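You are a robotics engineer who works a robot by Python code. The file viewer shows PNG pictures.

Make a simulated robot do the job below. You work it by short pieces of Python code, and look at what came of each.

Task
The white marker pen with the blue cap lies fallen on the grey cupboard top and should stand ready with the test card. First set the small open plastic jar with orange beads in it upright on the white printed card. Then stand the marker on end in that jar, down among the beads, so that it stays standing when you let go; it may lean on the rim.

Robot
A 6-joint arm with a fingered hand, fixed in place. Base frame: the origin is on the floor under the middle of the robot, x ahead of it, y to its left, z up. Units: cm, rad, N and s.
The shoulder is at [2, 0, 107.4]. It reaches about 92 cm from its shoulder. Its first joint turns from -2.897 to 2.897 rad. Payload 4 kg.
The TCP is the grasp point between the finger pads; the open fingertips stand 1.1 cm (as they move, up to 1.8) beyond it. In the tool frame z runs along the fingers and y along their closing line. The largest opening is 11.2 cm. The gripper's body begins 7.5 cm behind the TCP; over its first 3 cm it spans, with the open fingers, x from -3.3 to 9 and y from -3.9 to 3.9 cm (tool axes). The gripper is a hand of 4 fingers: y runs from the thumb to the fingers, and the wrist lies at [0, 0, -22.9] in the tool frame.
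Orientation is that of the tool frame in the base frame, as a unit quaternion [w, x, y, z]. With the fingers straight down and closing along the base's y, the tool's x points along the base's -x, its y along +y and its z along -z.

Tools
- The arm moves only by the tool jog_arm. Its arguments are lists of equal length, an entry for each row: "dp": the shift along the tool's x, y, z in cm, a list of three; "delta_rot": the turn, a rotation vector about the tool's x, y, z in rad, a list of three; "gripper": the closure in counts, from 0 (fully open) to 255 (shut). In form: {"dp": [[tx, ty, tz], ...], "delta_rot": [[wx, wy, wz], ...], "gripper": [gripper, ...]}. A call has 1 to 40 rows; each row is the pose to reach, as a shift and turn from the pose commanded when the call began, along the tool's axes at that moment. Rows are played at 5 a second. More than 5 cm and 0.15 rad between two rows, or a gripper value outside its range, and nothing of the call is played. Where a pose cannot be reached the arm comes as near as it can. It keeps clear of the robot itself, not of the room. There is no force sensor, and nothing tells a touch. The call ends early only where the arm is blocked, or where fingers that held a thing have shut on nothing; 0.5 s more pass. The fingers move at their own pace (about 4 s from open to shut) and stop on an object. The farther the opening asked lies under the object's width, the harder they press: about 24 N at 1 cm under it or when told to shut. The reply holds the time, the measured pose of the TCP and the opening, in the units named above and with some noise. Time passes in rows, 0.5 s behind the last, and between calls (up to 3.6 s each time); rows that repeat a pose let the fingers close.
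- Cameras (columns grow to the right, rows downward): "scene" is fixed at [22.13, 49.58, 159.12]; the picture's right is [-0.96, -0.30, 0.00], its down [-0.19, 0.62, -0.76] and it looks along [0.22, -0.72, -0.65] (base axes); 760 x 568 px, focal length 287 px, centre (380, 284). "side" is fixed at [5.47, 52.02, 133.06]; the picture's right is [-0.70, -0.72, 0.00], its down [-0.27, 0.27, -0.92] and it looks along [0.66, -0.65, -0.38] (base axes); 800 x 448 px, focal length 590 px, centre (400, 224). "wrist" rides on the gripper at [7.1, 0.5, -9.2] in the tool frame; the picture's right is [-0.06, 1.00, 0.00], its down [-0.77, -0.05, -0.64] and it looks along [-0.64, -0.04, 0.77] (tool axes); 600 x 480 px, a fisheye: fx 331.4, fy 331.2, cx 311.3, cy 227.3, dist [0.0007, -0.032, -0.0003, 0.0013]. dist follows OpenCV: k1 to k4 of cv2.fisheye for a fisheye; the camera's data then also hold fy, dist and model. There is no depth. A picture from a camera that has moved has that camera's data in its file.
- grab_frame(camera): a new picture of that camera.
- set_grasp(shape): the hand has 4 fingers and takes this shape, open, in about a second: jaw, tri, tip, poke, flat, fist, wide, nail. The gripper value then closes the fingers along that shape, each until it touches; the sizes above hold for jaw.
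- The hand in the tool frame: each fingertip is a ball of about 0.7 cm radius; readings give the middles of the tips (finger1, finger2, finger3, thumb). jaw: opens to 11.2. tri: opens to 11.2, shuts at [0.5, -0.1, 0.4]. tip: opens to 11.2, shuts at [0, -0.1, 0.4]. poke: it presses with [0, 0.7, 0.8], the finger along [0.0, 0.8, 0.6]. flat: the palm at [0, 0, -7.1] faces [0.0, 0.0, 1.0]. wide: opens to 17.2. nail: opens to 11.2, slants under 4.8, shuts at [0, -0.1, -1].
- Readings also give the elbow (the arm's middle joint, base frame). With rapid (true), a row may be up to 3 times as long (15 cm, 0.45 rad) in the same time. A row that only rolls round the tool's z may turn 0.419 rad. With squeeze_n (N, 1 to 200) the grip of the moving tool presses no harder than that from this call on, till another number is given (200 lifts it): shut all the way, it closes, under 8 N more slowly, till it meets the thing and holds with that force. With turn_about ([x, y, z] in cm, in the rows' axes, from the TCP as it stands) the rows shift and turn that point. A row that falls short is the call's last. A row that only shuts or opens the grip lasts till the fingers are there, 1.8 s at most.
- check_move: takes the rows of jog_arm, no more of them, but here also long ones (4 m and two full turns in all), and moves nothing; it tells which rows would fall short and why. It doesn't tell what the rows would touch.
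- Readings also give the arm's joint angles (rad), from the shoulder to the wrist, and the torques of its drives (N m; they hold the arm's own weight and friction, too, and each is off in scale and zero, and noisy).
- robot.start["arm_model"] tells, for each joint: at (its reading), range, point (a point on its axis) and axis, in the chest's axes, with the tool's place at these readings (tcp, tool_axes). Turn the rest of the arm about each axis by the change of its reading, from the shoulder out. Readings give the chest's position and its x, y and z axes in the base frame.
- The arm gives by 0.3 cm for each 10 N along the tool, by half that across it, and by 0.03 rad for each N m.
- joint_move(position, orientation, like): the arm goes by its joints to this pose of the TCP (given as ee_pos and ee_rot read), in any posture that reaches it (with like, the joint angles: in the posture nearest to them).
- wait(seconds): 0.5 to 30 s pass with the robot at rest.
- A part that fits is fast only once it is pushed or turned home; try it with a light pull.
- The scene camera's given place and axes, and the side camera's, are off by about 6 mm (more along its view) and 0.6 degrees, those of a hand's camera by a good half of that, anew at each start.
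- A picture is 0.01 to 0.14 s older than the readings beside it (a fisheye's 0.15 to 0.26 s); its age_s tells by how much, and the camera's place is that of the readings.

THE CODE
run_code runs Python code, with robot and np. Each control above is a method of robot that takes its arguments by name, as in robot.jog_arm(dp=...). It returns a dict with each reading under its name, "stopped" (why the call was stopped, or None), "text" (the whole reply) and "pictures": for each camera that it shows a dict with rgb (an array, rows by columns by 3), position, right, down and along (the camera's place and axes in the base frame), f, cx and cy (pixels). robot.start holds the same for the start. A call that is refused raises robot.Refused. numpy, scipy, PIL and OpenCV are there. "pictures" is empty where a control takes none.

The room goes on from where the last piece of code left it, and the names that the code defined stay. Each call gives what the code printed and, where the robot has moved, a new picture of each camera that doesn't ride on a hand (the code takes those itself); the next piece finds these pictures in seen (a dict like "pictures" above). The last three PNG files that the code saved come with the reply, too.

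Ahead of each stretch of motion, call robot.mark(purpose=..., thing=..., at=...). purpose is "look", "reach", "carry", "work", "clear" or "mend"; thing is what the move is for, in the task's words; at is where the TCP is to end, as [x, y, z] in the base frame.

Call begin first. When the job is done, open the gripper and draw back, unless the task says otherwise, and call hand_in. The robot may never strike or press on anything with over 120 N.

Request:
begin()

```text
The code runs in /workdir/runs/start0.
time: 0.0
ee_pos: [40.06, -1.3, 121.98]
ee_rot: [0.0, 0.0, 1.0, 0.001]
width: 11.22
shape: jaw
fingertips: [[1.9, 6.21, 0.49], [-0.03, 6.18, 0.47], [-1.87, 6.21, 0.52], [0.08, -6.45, 0.28]]
joint angles: [0.033, 0.101, 0.0, 1.62, 0.0, 1.421, -1.604]
joint torques: [0.07, -10.1, 0.32, -6.02, -0.07, -0.05, 0.05]
elbow: [9.76, -0.61, 145.77]
chest position: [0.01, 0.03, 107.51]
chest axes: [[1.0, 0.0, 0.0], [0.0, 1.0, 0.0], [0.0, 0.0, 1.0]]
at 0 s; pictures: scene, side
```

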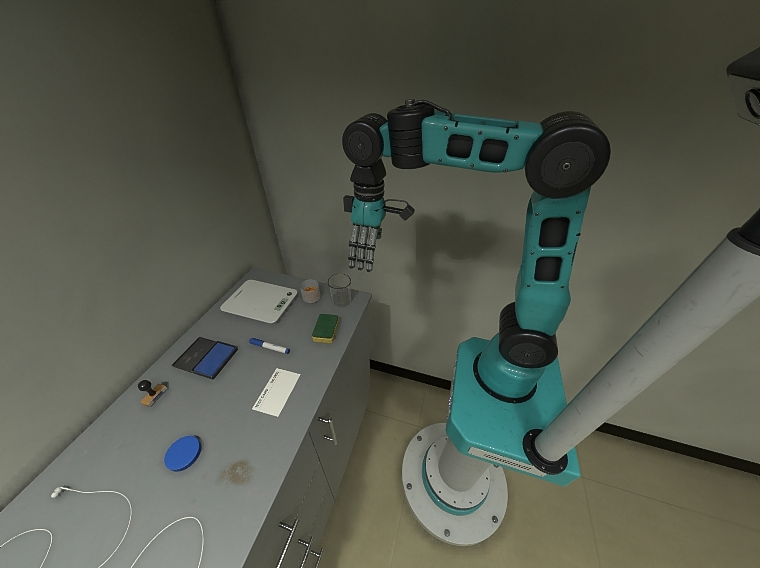

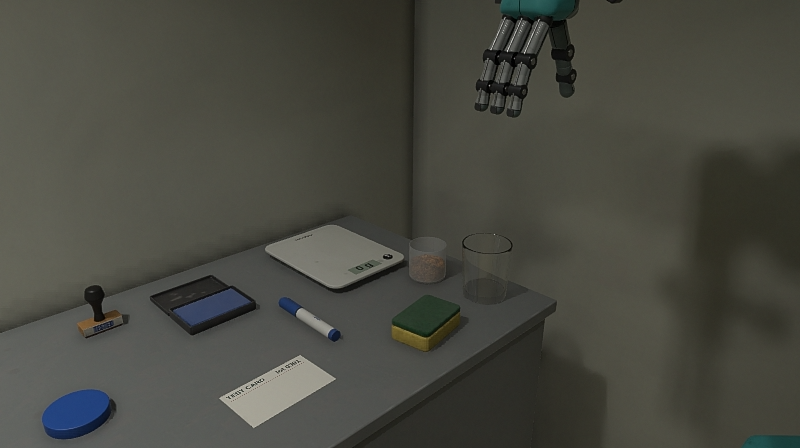

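```python
from PIL import Image
import cv2, json
print(robot.start.keys())
print(robot.start['arm_model'])
P={}
for c in ['scene','side','wrist']:
    r=robot.grab_frame(camera=c)
    P[c]=r['pictures'][c]
    print(c,{k:v for k,v in P[c].items() if k!='rgb'})
def crop(p,box,s,name):
    im=Image.fromarray(p['rgb']).crop(box)
    im=im.resize((im.width*s,im.height*s),Image.BICUBIC); im.save(name)
crop(P['scene'],(210,250,390,430),6,'a.png')
crop(P['side'],(200,200,560,440),4,'b.png')
Image.fromarray(P['wrist']['rgb']).resize((1200,960),Image.BICUBIC).save('c.png')
```

```text
dict_keys(['stopped', 'text', 'time', 'ee_pos', 'ee_rot', 'width', 'shape', 'fingertips', 'joint angles', 'joint torques', 'elbow', 'chest position', 'chest axes', 'pictures', 'arm_model'])
{'at': [0.03368, 0.10105, 0.0, 1.62036, -0.00017, 1.42035, -1.60431], 'range': [[-2.86234, 2.86234], [-1.46608, 2.05949], [0.0, 0.0], [0.03491, 2.56563], [-1.46608, 1.46608], [-2.00713, 2.00713], [-3.00197, 3.00197]], 'point': [[2.0, 0.0, -16.47], [2.0, 0.0, 0.0], [3.17, -0.04, 11.59], [9.62, -0.26, 38.27], [32.3, -1.02, 38.6], [39.98, -1.28, 37.44], [39.97, -1.28, 30.44]], 'axis': [[0.0, 0.0, -1.0], [0.0336, 0.9994, 0.0], [0.0, 0.0, 0.0], [0.0336, 0.9994, 0.0], [-0.1499, 0.005, -0.9887], [0.0335, 0.9994, 0.0], [-0.0001, 0.0, -1.0]], 'slides': [False, False, False, False, False, False, False], 'tcp': [39.97, -1.28, 14.56], 'tool_axes': [[-1.0, 0.0, 0.0001], [0.0, 1.0, 0.0], [-0.0001, 0.0, -1.0]]}
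scene {'position': array([ 22.13,  49.58, 159.12]), 'right': array([-0.9553, -0.2957,  0.    ]), 'down': array([-0.1929,  0.6234, -0.7577]), 'along': array([ 0.2241, -0.7239, -0.6525]), 'f': 286.7, 'cx': 380.0, 'cy': 284.0, 'age_s': 0.108}
side {'position': array([  5.47,  52.02, 133.06]), 'right': array([-0.6986, -0.7155,  0.    ]), 'down': array([-0.2743,  0.2678, -0.9236]), 'along': array([ 0.6608, -0.6453, -0.3834]), 'f': 590.2, 'cx': 400.0, 'cy': 224.0, 'age_s': 0.124}
wrist {'position': array([ 32.76,  -0.92, 131.31]), 'right': array([6.35e-02, 9.98e-01, 2.00e-04]), 'down': array([ 0.7658, -0.0489,  0.6413]), 'along': array([ 0.64  , -0.0406, -0.7673]), 'f': 331.4, 'cx': 311.3, 'cy': 227.3, 'fy': 331.2, 'dist': array([ 0.0007, -0.032 , -0.0003,  0.0013]), 'model': 'fisheye', 'age_s': 0.214}
at 0 s; pictures: a.png, b.png, c.png
```

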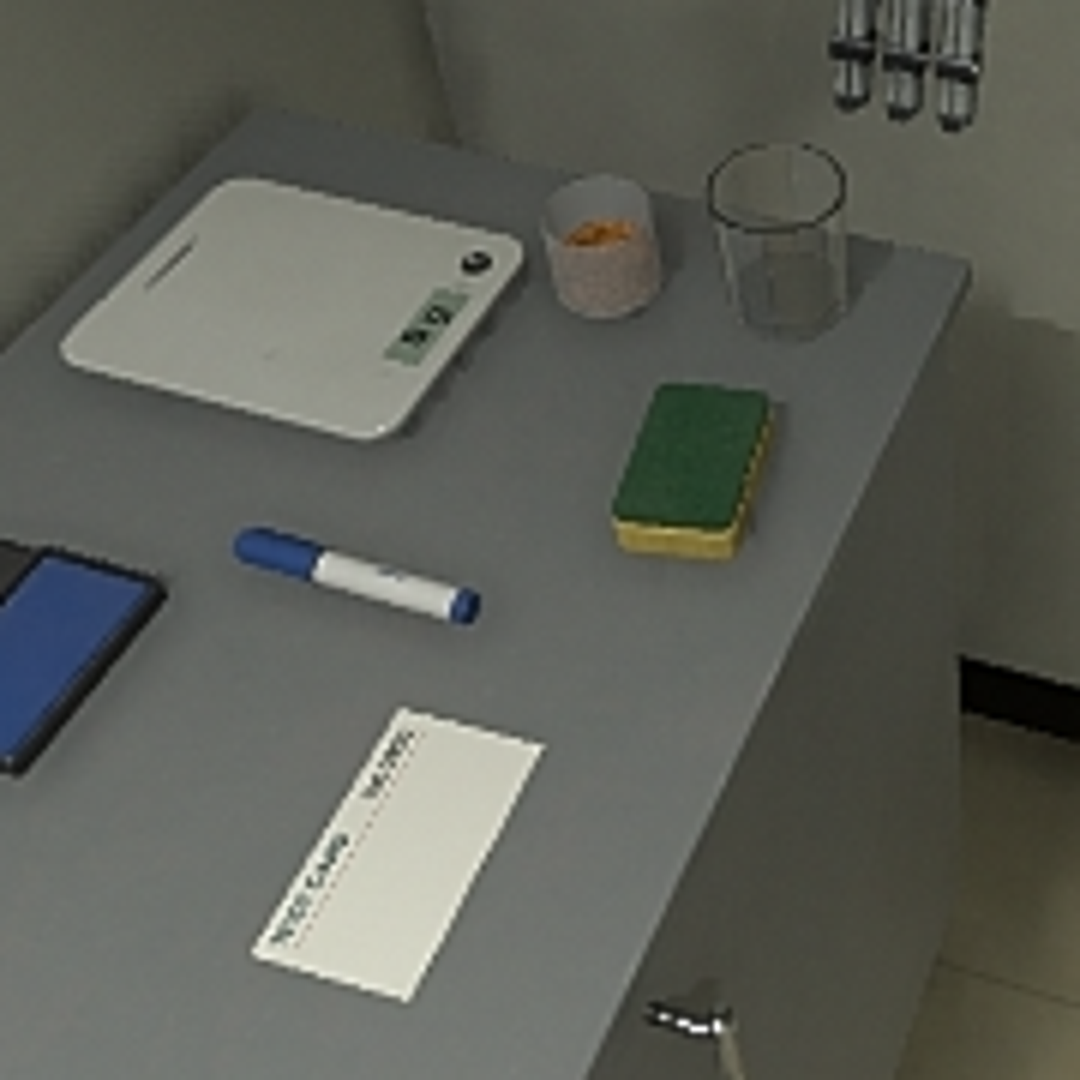

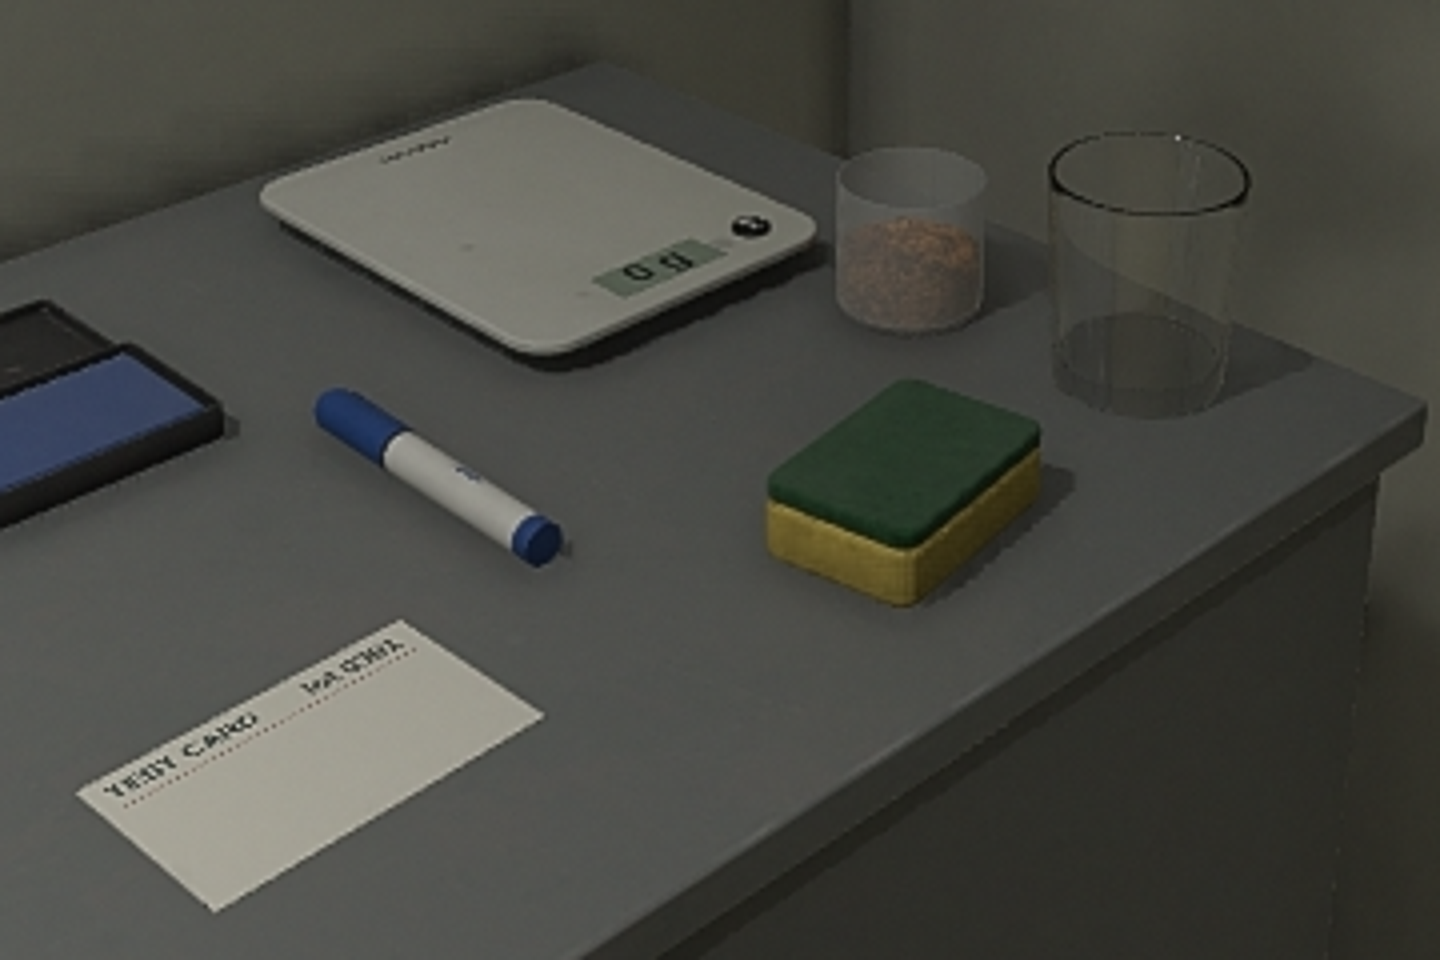

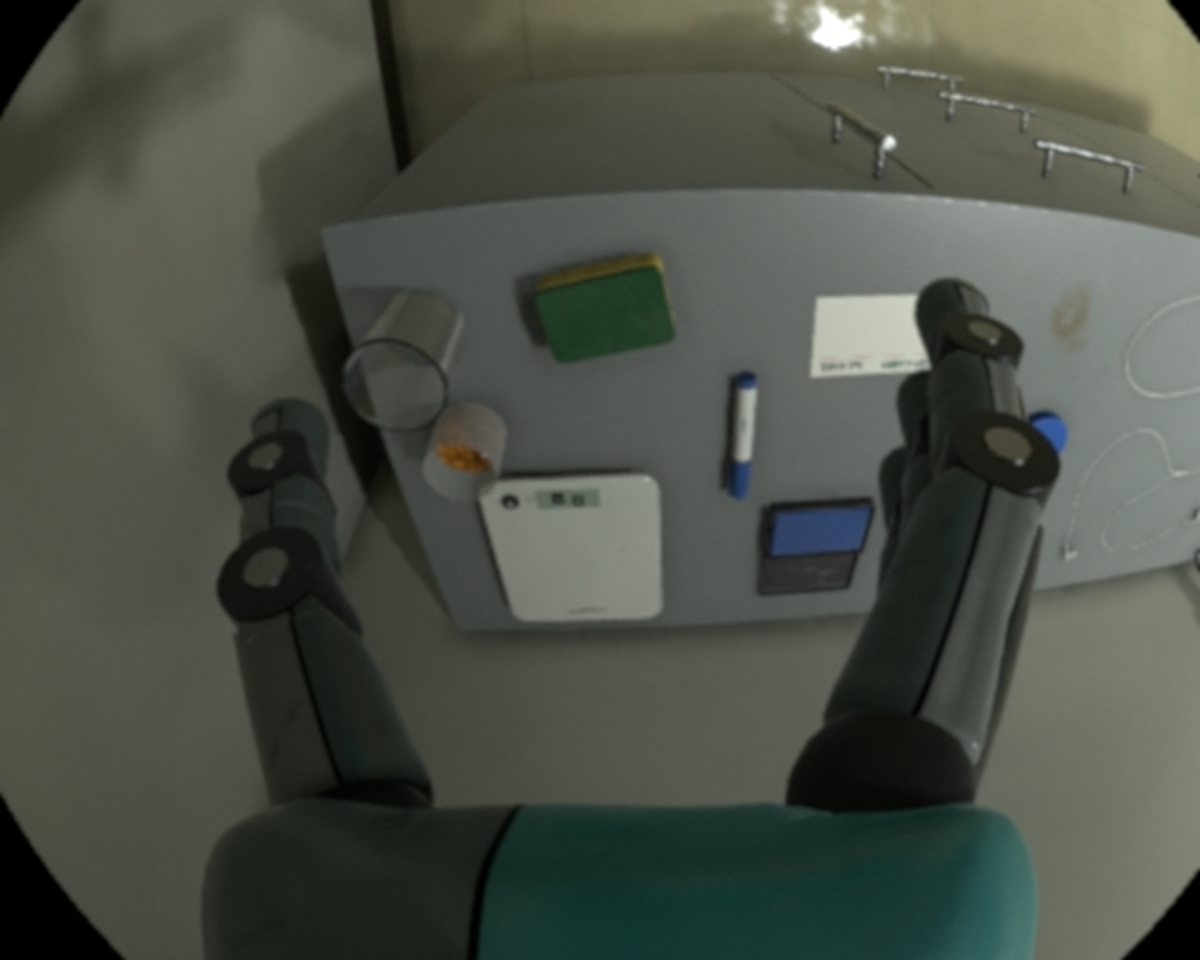

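```python
from scipy.spatial.transform import Rotation as Rot
from scipy.optimize import least_squares
def ray(p,u,v):
    if p.get('model')=='fisheye':
        x=(u-p['cx'])/p['f']; y=(v-p['cy'])/p['fy']; td=np.hypot(x,y); th=td; k=p['dist']
        for i in range(30):
            f=th*(1+k[0]*th**2+k[1]*th**4+k[2]*th**6+k[3]*th**8)-td
            df=1+3*k[0]*th**2+5*k[1]*th**4+7*k[2]*th**6+9*k[3]*th**8
            th-=f/df
        s=np.sin(th)/max(td,1e-9); c=np.array([x*s,y*s,np.cos(th)])
    else:
        c=np.array([(u-p['cx'])/p['f'],(v-p['cy'])/p['f'],1.])
    d=c[0]*np.array(p['right'])+c[1]*np.array(p['down'])+c[2]*np.array(p['along'])
    return np.array(p['position']),d/np.linalg.norm(d)
def proj(p,X):
    X=np.atleast_2d(X)-p['position']
    x=X@p['right'];y=X@p['down'];z=X@p['along']
    if p.get('model')=='fisheye':
        r=np.hypot(x,y); th=np.arctan2(r,z); k=p['dist']
        td=th*(1+k[0]*th**2+k[1]*th**4+k[2]*th**6+k[3]*th**8)
        return np.stack([p['cx']+p['f']*td*x/r,p['cy']+p['fy']*td*y/r],-1)
    return np.stack([p['cx']+p['f']*x/z,p['cy']+p['f']*y/z],-1)
def tri(obs):
    A=np.zeros((3,3));b=np.zeros(3);rs=[ray(*o) for o in obs]
    for o,d in rs:
        M=np.eye(3)-np.outer(d,d);A+=M;b+=M@o
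    X=np.linalg.solve(A,b)
    return X,[round(float(np.linalg.norm(np.cross(X-o,d))),2) for o,d in rs]
def onz(p,u,v,z):
    o,d=ray(p,u,v);return o+d*(z-o[2])/d[2]
sc=lambda u,v:(210+u/6,250+v/6)
sd=lambda u,v:(200+u/4,200+v/4)
wr=lambda u,v:(u/2,v/2)
pts={'c1':dict(scene=sc(402,707),side=sd(402,619),wrist=wr(811,377)),
'c2':dict(scene=sc(546,747),side=sd(545,715),wrist=wr(817,297)),
'c3':dict(scene=sc(408,1001),side=sd(216,912)),
'c4':dict(scene=sc(251,953),side=sd(77,793)),
't1':dict(scene=sc(970,262),side=sd(1424,402),wrist=wr(323,229)),
't2':dict(scene=sc(255,112),side=sd(597,62),wrist=wr(457,629)),
'btn':dict(scene=sc(476,263),side=sd(750,226),wrist=wr(510,501)),
'jarrim':dict(scene=sc(598,212),side=sd(911,176),wrist=wr(460,470)),
'glassrim':dict(scene=sc(777,186),side=sd(1149,173),wrist=wr(396,385)),
'mcap':dict(scene=sc(240,542),side=sd(327,404),wrist=wr(739,496)),
'mend':dict(scene=sc(471,608),side=sd(543,545),wrist=wr(747,377)),
}
np.set_printoptions(precision=2,suppress=True)
for k,o in pts.items():
    print(k,*tri([(P[c],*uv) for c,uv in o.items()]))
crop(P['scene'],(330,180,430,290),9,'a.png')
crop(P['side'],(450,0,610,130),7,'b.png')
crop(P['wrist'],(150,100,480,330),4,'c.png')
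```

```text
c1 [64.75 13.27 84.71] [0.91, 0.39, 0.67]
c2 [56.96 13.07 84.74] [0.82, 0.39, 0.63]
c3 [58.34 24.78 82.72] [0.32, 0.32]
c4 [66.31 25.03 82.73] [0.36, 0.36]
t1 [ 48.08 -25.61  84.69] [1.05, 0.4, 0.86]
t2 [103.16 -27.44  82.84] [0.84, 0.33, 1.12]
btn [ 76.9  -14.84  86.1 ] [1.04, 0.25, 1.0]
jarrim [ 69.   -17.21  90.41] [1.0, 0.31, 1.01]
glassrim [ 57.62 -18.88  93.9 ] [1.06, 0.31, 0.92]
mcap [78.08  7.42 85.36] [0.97, 0.3, 0.8]
mend [64.16  7.46 85.35] [0.95, 0.36, 0.73]
at 0 s; pictures: a.png, b.png, c.png
```

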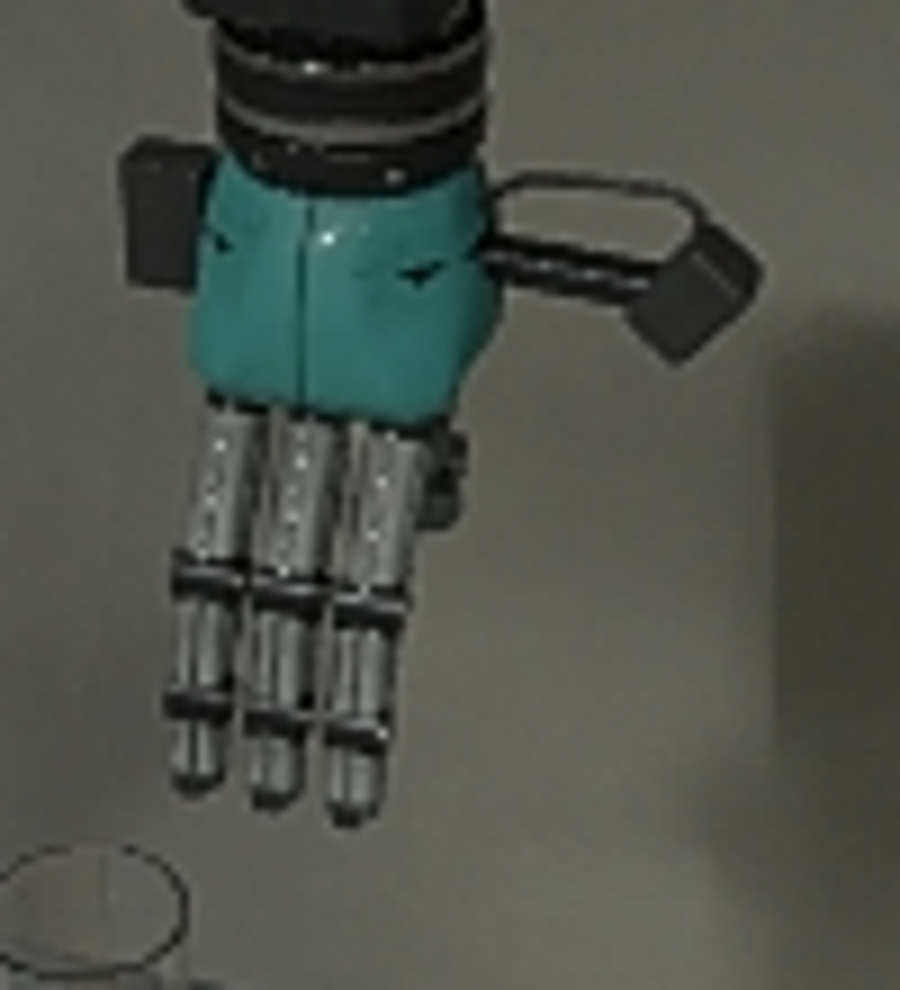

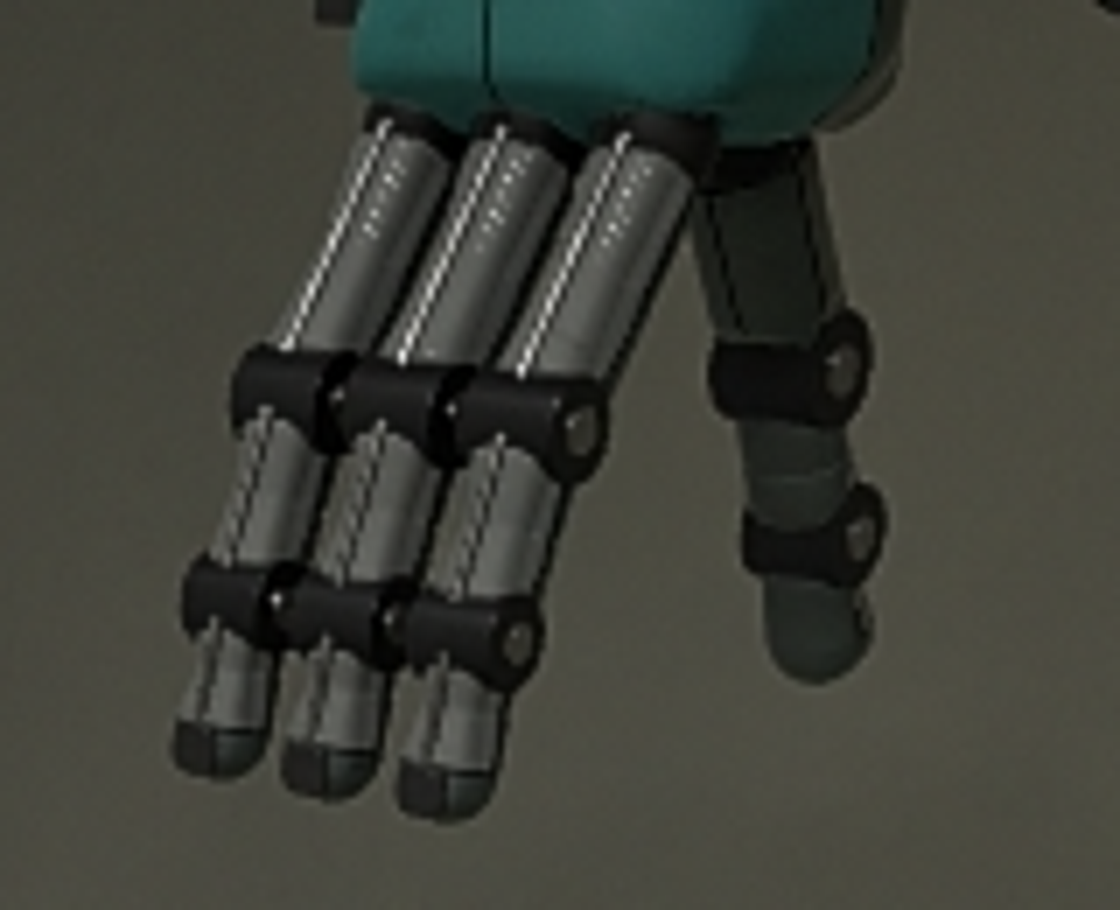

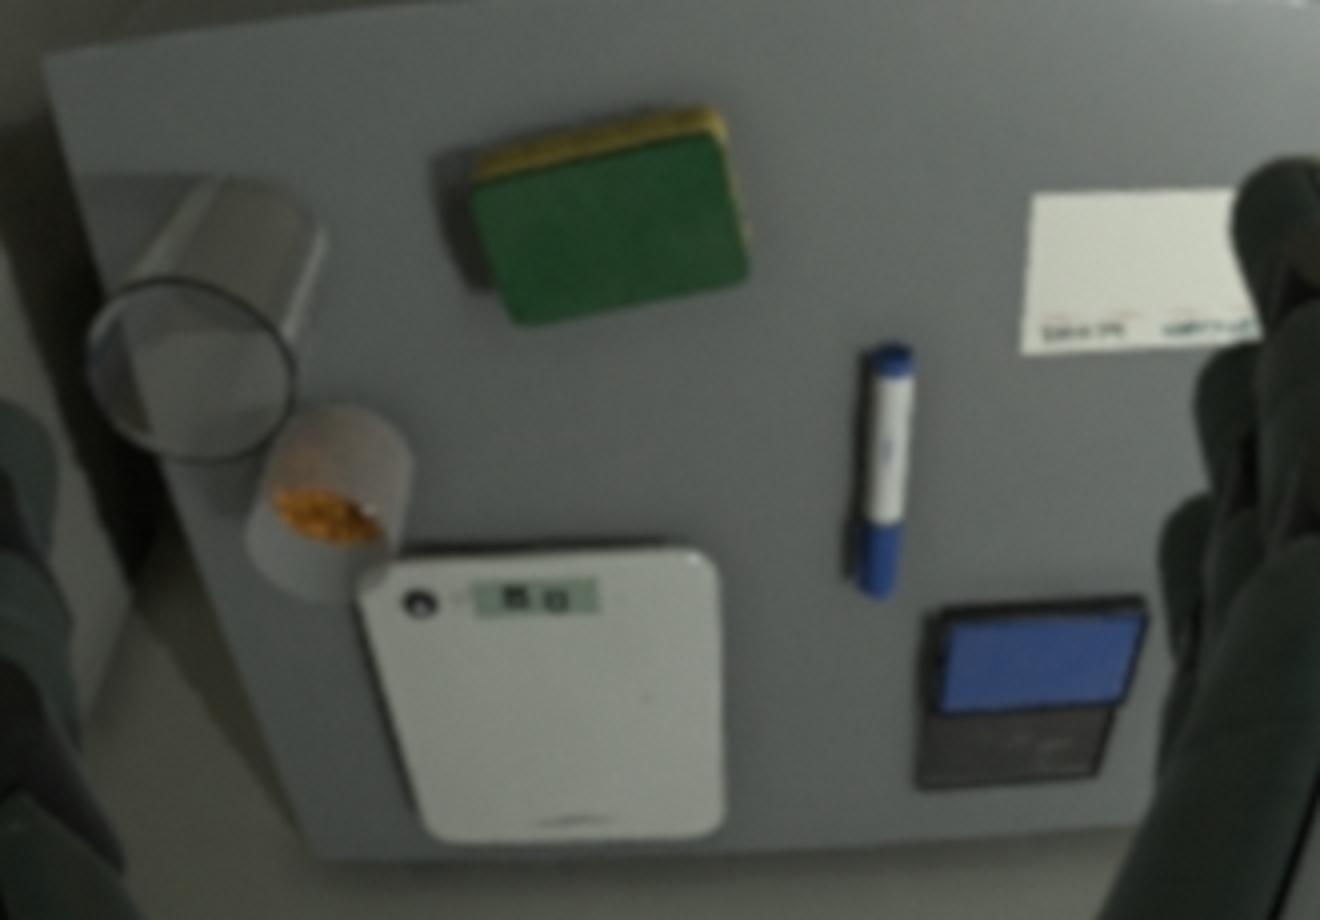

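```python
def Rq(q): return Rot.from_quat([q[1],q[2],q[3],q[0]])
def avg(cam,n=8):
    rs=[robot.grab_frame(camera=cam) for i in range(n)]
    p=dict(rs[0]['pictures'][cam])
    p['rgb']=np.mean([r['pictures'][cam]['rgb'].astype(float) for r in rs],0).round().astype(np.uint8)
    for k in ['position','right','down','along']:
        p[k]=np.mean([r['pictures'][cam][k] for r in rs],0)
    p['cam']=cam
    return p,rs[-1]
for c in P: P[c],r=avg(c)
print(r['text'])
def crop(p,box,s,name,gain=1.0,marks=None):
    a=np.clip(p['rgb'].astype(float)*gain,0,255).astype(np.uint8)
    im=Image.fromarray(a).crop(box)
    im=np.array(im.resize((im.width*s,im.height*s),Image.BICUBIC))
    if marks is not None:
        for u,v in marks:
            cv2.circle(im,(int(round((u-box[0])*s)),int(round((v-box[1])*s))),2,(255,0,0),-1)
    Image.fromarray(im).save(name)
crop(P['scene'],(280,260,380,350),11,'a.png',1.4)
crop(P['side'],(370,215,570,360),7,'b.png',1.8)
crop(P['wrist'],(150,100,350,270),6,'c.png',1.5)
```

```text
taken
at 0 s; pictures: a.png, b.png, c.png
```

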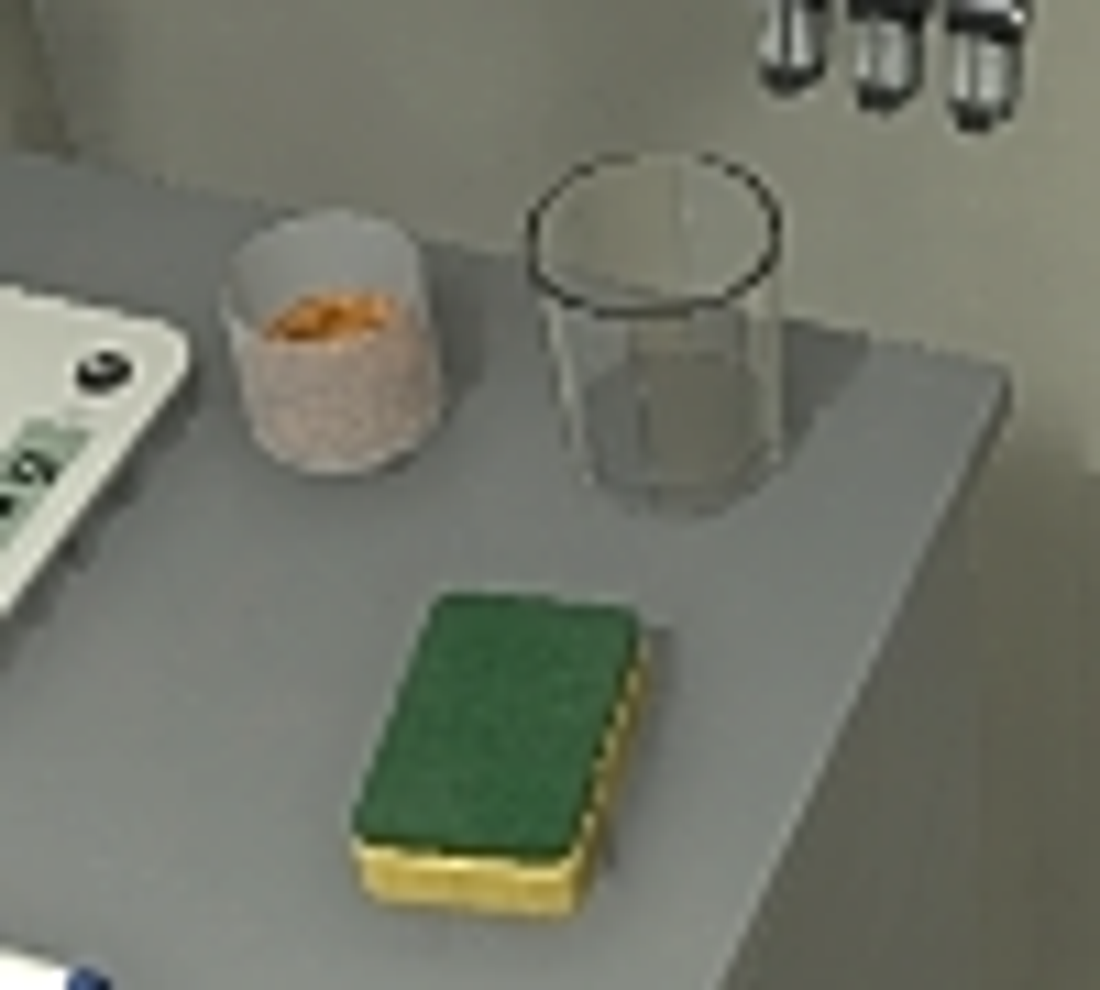

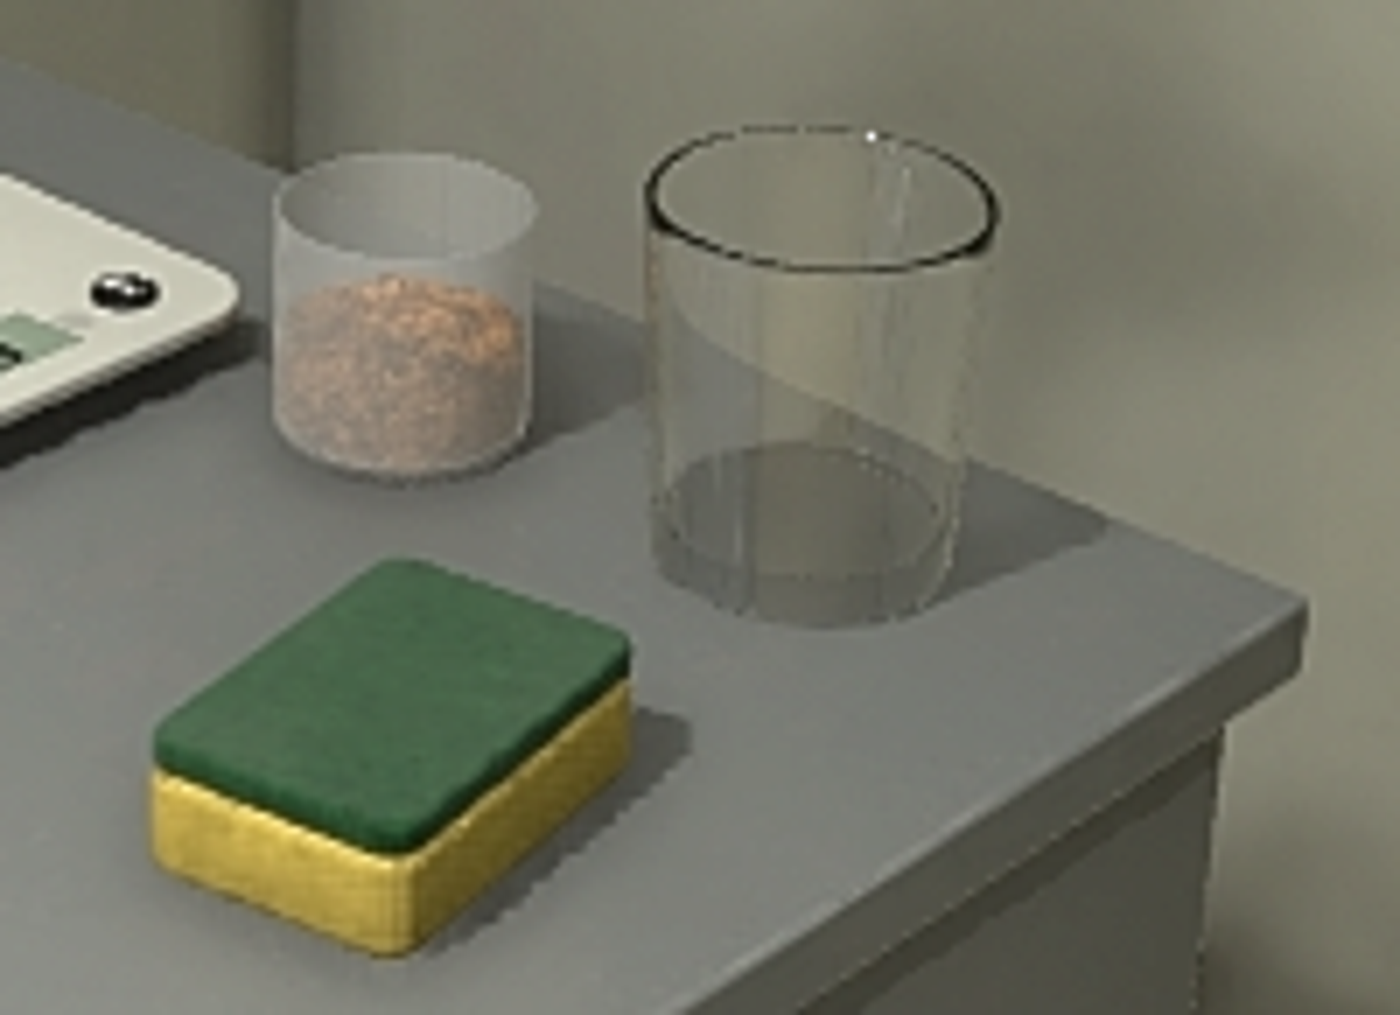

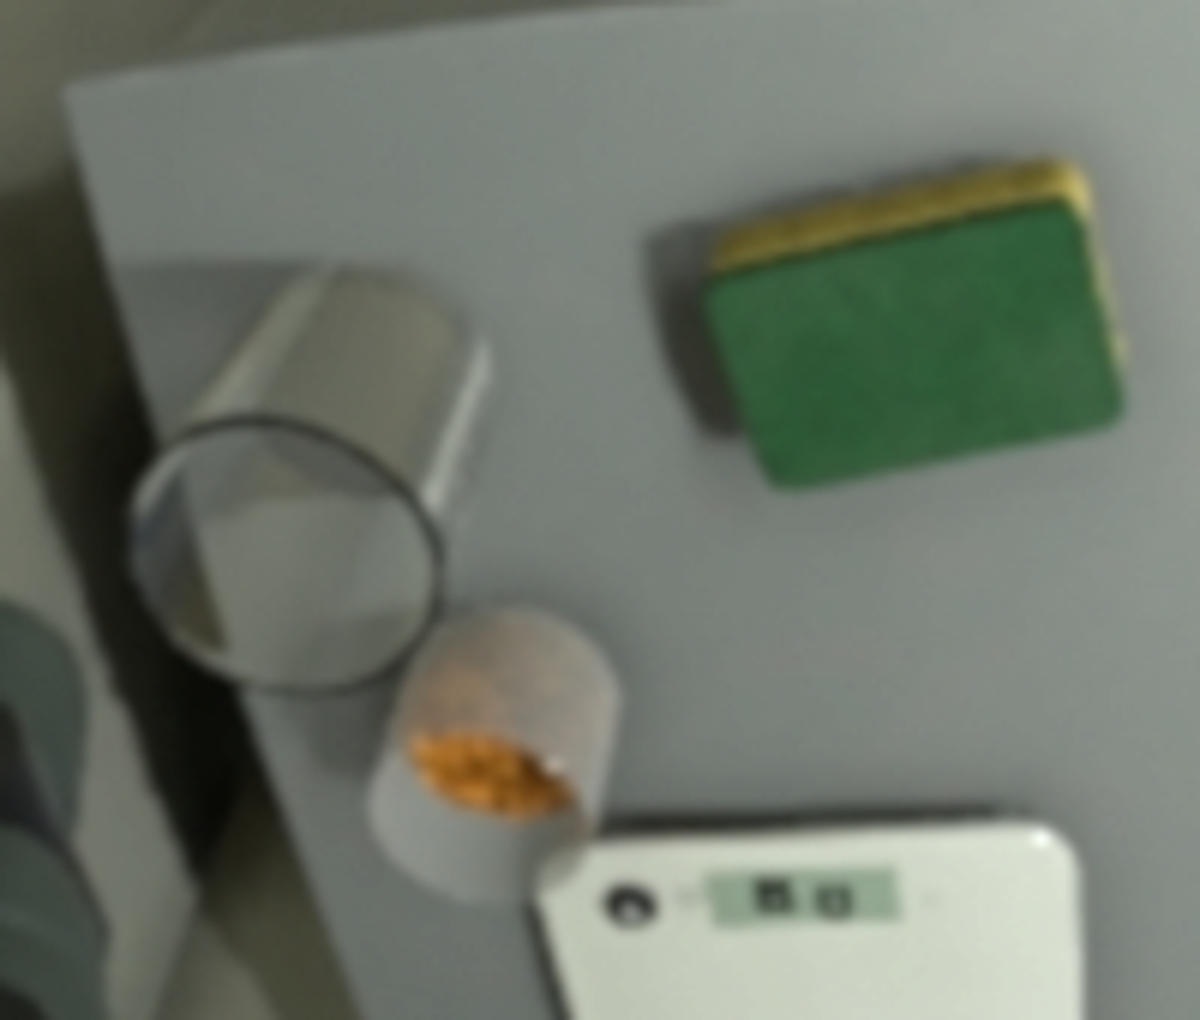

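```python
sc2=lambda u,v:(280+u/11,260+v/11)
sd2=lambda u,v:(370+u/7,215+v/7)
wr2=lambda u,v:(150+u/6,100+v/6)
wr3=lambda u,v:(150+u/4,100+v/4)
IM={'scene':P['scene'],'side':P['side'],'w0':P['wrist']}
OBS={'c1':dict(scene=sc(402,707),side=sd(402,619),w0=wr3(1021,354)),
'c2':dict(scene=sc(546,747),side=sd(545,715),w0=wr3(1033,193)),
'c3':dict(scene=sc(408,1001),side=sd(216,912)),
'c4':dict(scene=sc(251,953),side=sd(77,793)),
't1':dict(scene=sc2(1010,368),side=sd2(1308,600),w0=wr2(62,87)),
't2':dict(scene=sc(255,112),side=sd(597,62),w0=wr3(316,860)),
'btn':dict(scene=sc2(104,371),side=sd2(125,290),w0=wr2(630,905)),
'jarrim':dict(scene=sc2(324,278),side=sd2(406,206),w0=wr2(479,817)),
'glassrim':dict(scene=sc2(655,233),side=sd2(823,199),w0=wr2(286,556)),
'mcap':dict(scene=sc(240,542),side=sd(327,404),w0=wr(739,494)),
'mend':dict(scene=sc(471,608),side=sd(543,545),w0=wr(747,378)),
}
ONTOP={'c1','c2','c3','c4','t1','t2'}
SIG={'t2':1.5,'mcap':1.5,'mend':1.0}
R0=Rq(robot.start['ee_rot']);p0=np.array([40.0,-1.29,121.98])
tips=p0+R0.apply([[1.9,6.2,.49],[0,6.2,.49],[-1.9,6.2,.49],[0,-6.42,.3]])
KNOWN=[('scene',tips[2],(330+199/9,180+770/9)),('scene',tips[1],(330+276/9,180+784/9)),('scene',tips[0],(330+354/9,180+800/9)),
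('side',tips[2],(450+220/7,732/7)),('side',tips[1],(450+330/7,752/7)),('side',tips[0],(450+447/7,773/7)),('side',tips[3],(450+817/7,632/7))]
for c,X,uv in KNOWN: print(c,proj(IM[c],X)-uv)
CAMS=['scene','side','wrist']
CORR={c:np.zeros(6) for c in CAMS}
def fix(p,corr=None):
    x=(corr or CORR)[p['cam']]
    M=np.stack([p['right'],p['down'],p['along']],1)
    U,_,Vt=np.linalg.svd(M);M=U@Vt
    q=dict(p);q['position']=p['position']+M@x[:3]
    M=M@Rot.from_rotvec(x[3:]).as_matrix()
    q['right'],q['down'],q['along']=M.T
    return q
def bundle(extra=None):
    global CORR,X3,ZT
    names=list(OBS)
    x0=np.concatenate([np.zeros(18),[84.5]]+[tri([(IM[c],*uv) for c,uv in OBS[n].items()])[0] for n in names])
    def res(x):
        corr={c:x[6*i:6*i+6] for i,c in enumerate(CAMS)}
        F={k:fix(p,corr) for k,p in IM.items()}
        r=[]
        for c in CAMS:
            s=0.55 if c=='wrist' else 1
            r+=list(corr[c]/(s*np.array([.4,.4,.7,.007,.007,.007])))
        for i,n in enumerate(names):
            X=x[19+3*i:22+3*i]
            for c,uv in OBS[n].items(): r+=list((proj(F[c],X)[0]-uv)/(SIG.get(n,.5)*(1.5 if c[0]=='w' else 1)))
            if n in ONTOP: r.append((X[2]-x[18])/.05)
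        for c,X,uv in KNOWN: r+=list((proj(F[c],X)[0]-uv)/0.9)
        if extra: r+=extra(x)
        return np.array(r)
    s=least_squares(res,x0)
    cov=np.linalg.inv(s.jac.T@s.jac);sd_=np.sqrt(np.diag(cov))
    CORR={c:s.x[6*i:6*i+6] for i,c in enumerate(CAMS)}
    ZT=s.x[18];X3={n:s.x[19+3*i:22+3*i] for i,n in enumerate(names)}
    print('cost',2*s.cost,len(s.fun)-len(x0),'ZT',ZT,sd_[18])
    for c in CAMS: print(c,CORR[c][:3],np.degrees(CORR[c][3:]))
    for i,n in enumerate(names): print(n,X3[n],sd_[19+3*i:22+3*i],[np.round(proj(fix(IM[c]),X3[n])[0]-uv,1).tolist() for c,uv in OBS[n].items()])
bundle()
```

```text
scene [[1.34 3.68]]
scene [[1.15 3.75]]
scene [[0.96 3.61]]
side [[ 1.3  -0.15]]
side [[ 0.98 -0.27]]
side [[ 0.34 -0.42]]
side [[ 0.42 -0.48]]
cost 12.779716803186998 48 ZT 84.55656414743193 0.4154363756307623
scene [-0.15  0.3  -0.06] [-0.45  0.43 -0.13]
side [-0.03 -0.06  0.25] [-0.01  0.18 -0.14]
wrist [0.05 0.24 0.25] [-0.25  0.07 -0.16]
c1 [64.57 13.35 84.56] [0.37 0.23 0.42] [[-0.1, 0.1], [-0.1, -0.0], [-0.3, -0.3]]
c2 [56.85 13.16 84.57] [0.31 0.22 0.42] [[-0.3, -0.2], [0.1, 0.2], [-0.0, 0.1]]
c3 [56.4  25.79 84.56] [0.32 0.23 0.42] [[0.1, -0.1], [-0.1, -0.0]]
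c4 [64.06 26.04 84.55] [0.39 0.24 0.42] [[0.1, 0.2], [0.0, -0.1]]
t1 [ 47.82 -25.56  84.55] [0.25 0.44 0.42] [[0.3, -0.1], [-0.1, -0.2], [0.2, -0.1]]
t2 [100.27 -25.41  84.55] [0.84 0.61 0.42] [[0.4, -0.6], [0.3, -0.2], [1.6, 0.5]]
btn [ 76.05 -14.26  86.54] [0.53 0.41 0.49] [[0.1, 0.1], [0.0, 0.1], [0.1, 0.3]]
jarrim [ 68.54 -16.76  90.6 ] [0.44 0.41 0.43] [[0.0, 0.0], [0.1, 0.1], [0.1, 0.3]]
glassrim [ 57.2  -18.44  93.98] [0.31 0.39 0.36] [[0.2, 0.2], [0.0, 0.0], [-0.0, 0.3]]
mcap [77.49  7.65 85.48] [0.72 0.4  0.64] [[0.2, 0.2], [0.1, 0.1], [0.1, 0.8]]
mend [63.92  7.6  85.3 ] [0.43 0.29 0.49] [[0.0, 0.0], [-0.2, -0.2], [-0.3, -0.6]]
at 0 s; pictures: none, as the robot has not moved
```

```python
S=fix(IM['scene']);D=fix(IM['side']);W=fix(IM['w0'])
print('wall',onz(S,372,369,0),onz(S,450,391,0),onz(S,750,476,0))
def ony(p,u,v,y):
    o,d=ray(p,u,v);return o+d*(y-o[1])/d[1]
for uv in [(120,150),(128,285),(195,290),(680,365),(765,275),(715,225)]:
    print(uv,[R0.inv().apply(ony(S,330+uv[0]/9,180+uv[1]/9,y)-p0) for y in (-2.5,-1.3,0)])
print('scale corner',onz(D,*sd2(238,295),86.4),onz(D,*sd(545,350),86.4))
print('marker side',[onz(D,*sd(*uv),ZT+1) for uv in [(322,400),(398,447),(530,535),(543,545)]])
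print('pad',[onz(D,*sd(*uv),ZT+1.3) for uv in [(222,405),(130,345),(48,300)]])
CMDp=np.array([39.99,-1.29,122.0]);CMDR=Rq([0,0,1,0])
def ori(yaw,tilt):
    # camera on far side; fingers lean forward by tilt (deg), heading yaw (deg)
    base=Rot.from_matrix(np.array([[1,0,0],[0,-1,0],[0,0,-1.]]).T)
    return Rot.from_euler('z',yaw,degrees=True)*Rot.from_euler('y',-tilt,degrees=True)*base
def rows(poses,g):
    dp=[CMDR.inv().apply(np.array(p)-CMDp).tolist() for p,R in poses]
    dr=[(CMDR.inv()*R).as_rotvec() for p,R in poses]
    for i in range(1,len(dr)):
        n=np.linalg.norm(dr[i])
        if n>1e-6:
            alt=dr[i]*(1-2*np.pi/n)
            if np.linalg.norm(alt-dr[i-1])<np.linalg.norm(dr[i]-dr[i-1]): dr[i]=alt
    gs=[int(round(x)) for x in (np.full(len(poses),g) if np.isscalar(g) else g)]
    return dict(dp=dp,delta_rot=[d.tolist() for d in dr],gripper=gs)
plan=[((50,-6,115),ori(120,0)),((58,-12,108),ori(60,5)),((66,-16.5,99),ori(-8,15)),((68.5,-16.8,88.3),ori(-8,15)),((68,-15,97),ori(-8,15)),((60.4,19.6,88.3),ori(15,15)),((60.4,19.6,97),ori(15,15)),((73,7.6,92),ori(0,11)),((73.9,7.6,86.1),ori(0,11)),((66,12,105),ori(8,55)),((60.4,19.6,104),ori(18,101)),((60.4,19.6,94.8),ori(18,101)),((54,17.5,97),ori(18,101))]
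print(robot.check_move(**rows([(np.array(p,float),R) for p,R in plan],0))['text'])
for t in (6,7,8,9,10):
    pl=plan[:3]+[((70,7.6,92),ori(0,t)),((73.9,7.6,86.1),ori(0,t))]
    print(t,robot.check_move(**rows([(np.array(p,float),R) for p,R in pl],0))['text'])
```

```text
wall [ 55.32 -45.09   0.  ] [  6.68 -44.7    0.  ] [-136.3   -43.35    0.  ]
(120, 150) [array([ -5.98,  -1.19, -11.24]), array([ -5.44,   0.01, -11.83]), array([ -4.85,   1.31, -12.46])]
(128, 285) [array([-6.06, -1.19, -7.82]), array([-5.51,  0.01, -8.49]), array([-4.92,  1.31, -9.21])]
(195, 290) [array([-4.33, -1.19, -7.96]), array([-3.82,  0.01, -8.62]), array([-3.27,  1.31, -9.34])]
(680, 365) [array([ 7.54, -1.19, -7.94]), array([ 7.78,  0.01, -8.6 ]), array([ 8.03,  1.31, -9.32])]
(765, 275) [array([  9.3 ,  -1.19, -10.44]), array([  9.5 ,   0.01, -11.05]), array([  9.71,   1.31, -11.7 ])]
(715, 225) [array([  8.09,  -1.19, -11.45]), array([  8.32,   0.01, -12.03]), array([  8.56,   1.32, -12.66])]
scale corner [ 74.03 -16.37  86.4 ] [73.64 -0.38 86.4 ]
marker side [array([77.82,  7.67, 85.56]), array([72.74,  7.61, 85.56]), array([64.38,  7.78, 85.56]), array([63.55,  7.85, 85.56])]
pad [array([79.78, 11.01, 85.86]), array([86.72, 11.09, 85.86]), array([92.78, 11.56, 85.86])]
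would fall short: row 11, 12, 13 (row 11: the arm can't take that pose from this posture; short by 2.2 cm and 0.244 rad; another posture of the arm reaches the last pose)
fingertips at the last pose, as now bent (base frame): [[56.0, 11.7, 98.9], [56.4, 11.8, 97.1], [56.7, 11.9, 95.2], [52.3, 23.7, 97.0]]
6 would fall short: row 5 (row 5: the arm is stretched; short by 0.6 cm and 0.0 rad; no clear posture reaches the last pose from here; it does with the tool turned by [0.0, -0.262, 0.0] rad about the base axes)
fingertips at the last pose, as now bent (base frame): [[75.8, 1.4, 85.8], [73.9, 1.4, 85.6], [72.0, 1.4, 85.4], [73.9, 14.0, 85.8]]
7 every row is in reach
fingertips at the last pose, as now bent (base frame): [[75.8, 1.4, 85.8], [73.9, 1.4, 85.6], [72.1, 1.4, 85.4], [73.9, 14.0, 85.8]]
8 every row is in reach
fingertips at the last pose, as now bent (base frame): [[75.8, 1.4, 85.9], [73.9, 1.4, 85.6], [72.1, 1.4, 85.3], [73.9, 14.0, 85.8]]
9 every row is in reach
fingertips at the last pose, as now bent (base frame): [[75.8, 1.4, 85.9], [74.0, 1.4, 85.6], [72.1, 1.4, 85.3], [73.9, 14.0, 85.8]]
10 every row is in reach
fingertips at the last pose, as now bent (base frame): [[75.8, 1.4, 85.9], [74.0, 1.4, 85.6], [72.1, 1.4, 85.3], [73.9, 14.0, 85.8]]
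at 0 s; pictures: scene, side
```

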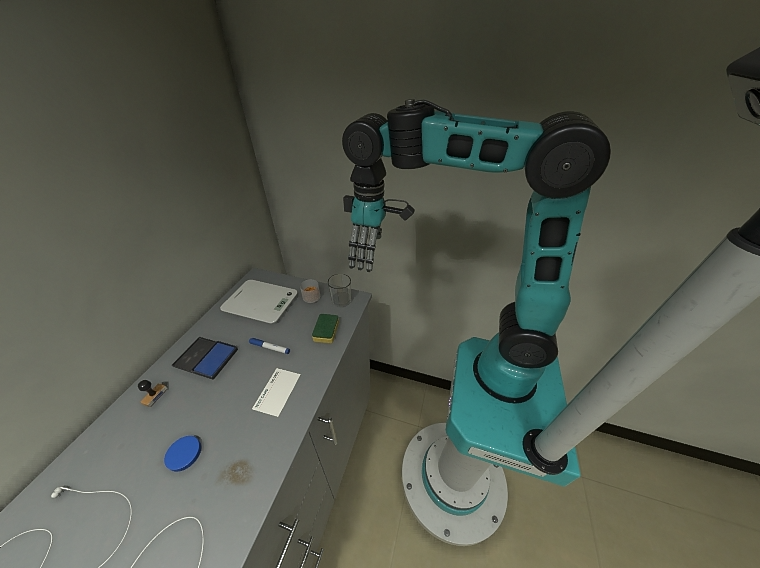

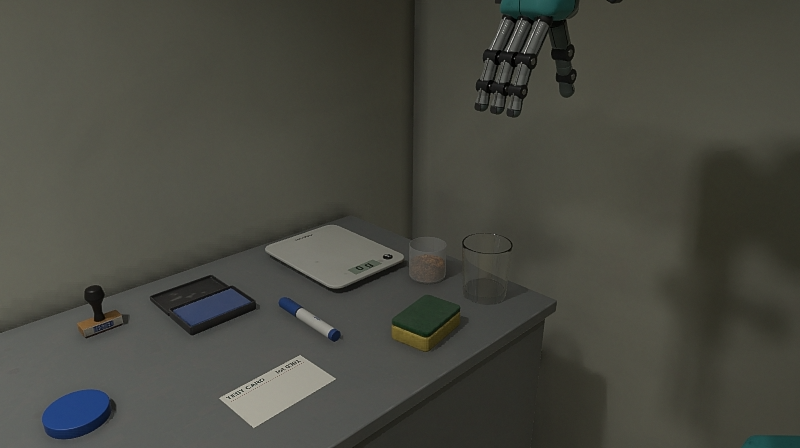

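```python
AM=robot.start['arm_model'];CH=np.array([0,0,107.43])
def fk(q,full=False):
    R=np.eye(3);t=np.zeros(3);js=[]
    for i in range(7):
        a=np.array(AM['axis'][i]);pt=np.array(AM['point'][i])
        js.append((R@pt+t+CH,R@a))
        if np.linalg.norm(a)<.5: continue
        Ri=Rot.from_rotvec(a/np.linalg.norm(a)*(q[i]-AM['at'][i])).as_matrix()
        t=t+R@(pt-Ri@pt);R=R@Ri
    p=R@np.array(AM['tcp'])+t+CH;Rt=Rot.from_matrix(R@np.array(AM['tool_axes']).T)
    return (p,Rt,js) if full else (p,Rt)
def ik(p,R,q0):
    def f(x):
        q=np.insert(x,2,0);pp,RR=fk(q)
        return np.concatenate([pp-p,30*(RR*R.inv()).as_rotvec()])
    s=least_squares(f,np.delete(q0,2));return np.insert(s.x,2,0),s.cost
q=np.array(AM['at'])
for p,R in plan:
    q,c=ik(np.array(p),R,q);print(p,q,round(c,3))
for z in (104,99,94.8):
  for yaw in (-20,0,18,40,60):
    out=[]
    for t in (85,90,94,98,101):
        pl=plan[:2]+[((66,12,105),ori(8,55)),((60.4,19.6,z),ori(yaw,t))]
        tx=robot.check_move(**rows([(np.array(p,float),R) for p,R in pl],0))['text'].split('\n')[0]
        out.append('ok' if 'every' in tx else tx[tx.find('short by'):][:30])
    print(z,yaw,out,ik(np.array([60.4,19.6,z]),ori(yaw,98),q)[0])
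```

```text
(50, -6, 115) [ 0.12  0.39  0.    1.44 -0.    1.31 -0.65] 0.0
(58, -12, 108) [ 0.28  0.67  0.    1.19 -0.27  1.25  0.5 ] 0.0
(66, -16.5, 99) [ 0.27  0.84  0.    1.17 -0.05  0.87  1.48] 0.0
(68.5, -16.8, 88.3) [ 0.26  1.04  0.    1.11 -0.04  0.73  1.48] 0.0
(68, -15, 97) [ 0.24  0.91  0.    1.1  -0.04  0.87  1.51] 0.0
(60.4, 19.6, 88.3) [-0.33  0.87  0.    1.51  0.02  0.5   1.63] 0.0
(60.4, 19.6, 97) [-0.33  0.74  0.    1.45  0.02  0.69  1.63] 0.0
(73, 7.6, 92) [-0.12  1.16  0.    0.7   0.05  1.09  1.64] 0.0
(73.9, 7.6, 86.1) [-0.12  1.28  0.    0.63  0.04  1.04  1.65] 0.0
(66, 12, 105) [-0.21  0.56  0.    1.86  0.06 -0.24  1.63] 0.0
(60.4, 19.6, 104) [-0.32  0.88  0.    2.16 -0.05 -1.66  1.52] 0.0
(60.4, 19.6, 94.8) [-0.32  1.13  0.    2.06 -0.04 -1.81  1.54] 0.0
(54, 17.5, 97) [-0.33  1.07  0.    2.31 -0.03 -2.    1.54] 0.0
104 -20 ['ok', 'ok', 'short by 0.7 cm and 0.052 rad;', 'short by 1.5 cm and 0.209 rad;', 'short by 2.1 cm and 0.262 rad;'] [-0.47  1.11  0.    1.79 -1.61 -2.38 -0.21]
104 0 ['ok', 'ok', 'short by 0.7 cm and 0.07 rad; ', 'short by 1.7 cm and 0.175 rad;', 'short by 2.1 cm and 0.227 rad;'] [-0.32  1.01  0.    2.07 -1.31 -1.9   0.23]
104 18 ['ok', 'short by 0.4 cm and 0.035 rad;', 'ok', 'ok', 'short by 2.2 cm and 0.244 rad;'] [-0.32  0.85  0.    2.17 -0.07 -1.59  1.5 ]
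104 40 ['ok', 'ok', 'short by 0.7 cm and 0.07 rad; ', 'short by 1.4 cm and 0.175 rad;', 'short by 1.8 cm and 0.244 rad;'] [-0.31  1.03  0.    2.04  1.38 -1.96  2.99]
104 60 ['ok', 'ok', 'short by 0.5 cm and 0.07 rad; ', 'short by 1.2 cm and 0.175 rad;', 'short by 1.5 cm and 0.227 rad;'] [-0.17  1.13  0.    1.73  1.63 -2.44  3.4 ]
99 -20 ['ok', 'ok', 'short by 1.3 cm and 0.105 rad;', 'short by 2.4 cm and 0.244 rad;', 'short by 2.9 cm and 0.332 rad;'] [-0.47  1.22  0.    1.74 -1.55 -2.38 -0.11]
99 0 ['ok', 'short by 0.9 cm and 0.052 rad;', 'short by 1.8 cm and 0.175 rad;', 'short by 2.6 cm and 0.227 rad;', 'short by 3.1 cm and 0.332 rad;'] [-0.33  1.11  0.    2.03 -1.15 -1.93  0.4 ]
99 18 ['short by 0.4 cm and 0.017 rad;', 'ok', 'ok', 'short by 2.7 cm and 0.227 rad;', 'short by 3.4 cm and 0.332 rad;'] [-0.32  0.98  0.    2.13 -0.05 -1.68  1.52]
99 40 ['ok', 'short by 0.7 cm and 0.052 rad;', 'short by 1.5 cm and 0.122 rad;', 'short by 2.2 cm and 0.227 rad;', 'short by 2.7 cm and 0.279 rad;'] [-0.3   1.13  0.    2.    1.24 -1.99  2.84]
99 60 ['ok', 'ok', 'short by 0.9 cm and 0.105 rad;', 'short by 1.7 cm and 0.209 rad;', 'short by 2.1 cm and 0.262 rad;'] [-0.17  1.23  0.    1.69  1.57 -2.44  3.31]
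94.8 -20 ['ok', 'short by 0.6 cm and 0.035 rad;', 'short by 2.2 cm and 0.175 rad;', 'short by 3.3 cm and 0.279 rad;', 'short by 4.2 cm and 0.367 rad;'] [-0.47  1.31  0.    1.69 -1.51 -2.38 -0.06]
94.8 0 ['short by 0.5 cm and 0.017 rad;', 'short by 2.0 cm and 0.087 rad;', 'short by 3.0 cm and 0.209 rad;', 'short by 3.7 cm and 0.244 rad;', 'short by 4.3 cm and 0.349 rad;'] [-0.33  1.2   0.    1.98 -1.07 -1.95  0.49]
94.8 18 ['short by 1.1 cm and 0.035 rad;', 'ok', 'ok', 'short by 4.2 cm and 0.314 rad;', 'short by 4.5 cm and 0.349 rad;'] [-0.32  1.1   0.    2.08 -0.04 -1.74  1.53]
94.8 40 ['ok', 'short by 1.5 cm and 0.087 rad;', 'short by 2.4 cm and 0.209 rad;', 'short by 3.2 cm and 0.244 rad;', 'short by 3.8 cm and 0.349 rad;'] [-0.3   1.22  0.    1.95  1.16 -2.01  2.76]
94.8 60 ['ok', 'short by 0.4 cm and 0.035 rad;', 'short by 1.4 cm and 0.122 rad;', 'short by 2.4 cm and 0.244 rad;', 'short by 3.0 cm and 0.332 rad;'] [-0.17  1.33  0.    1.63  1.54 -2.44  3.27]
at 0 s; pictures: scene, side
```

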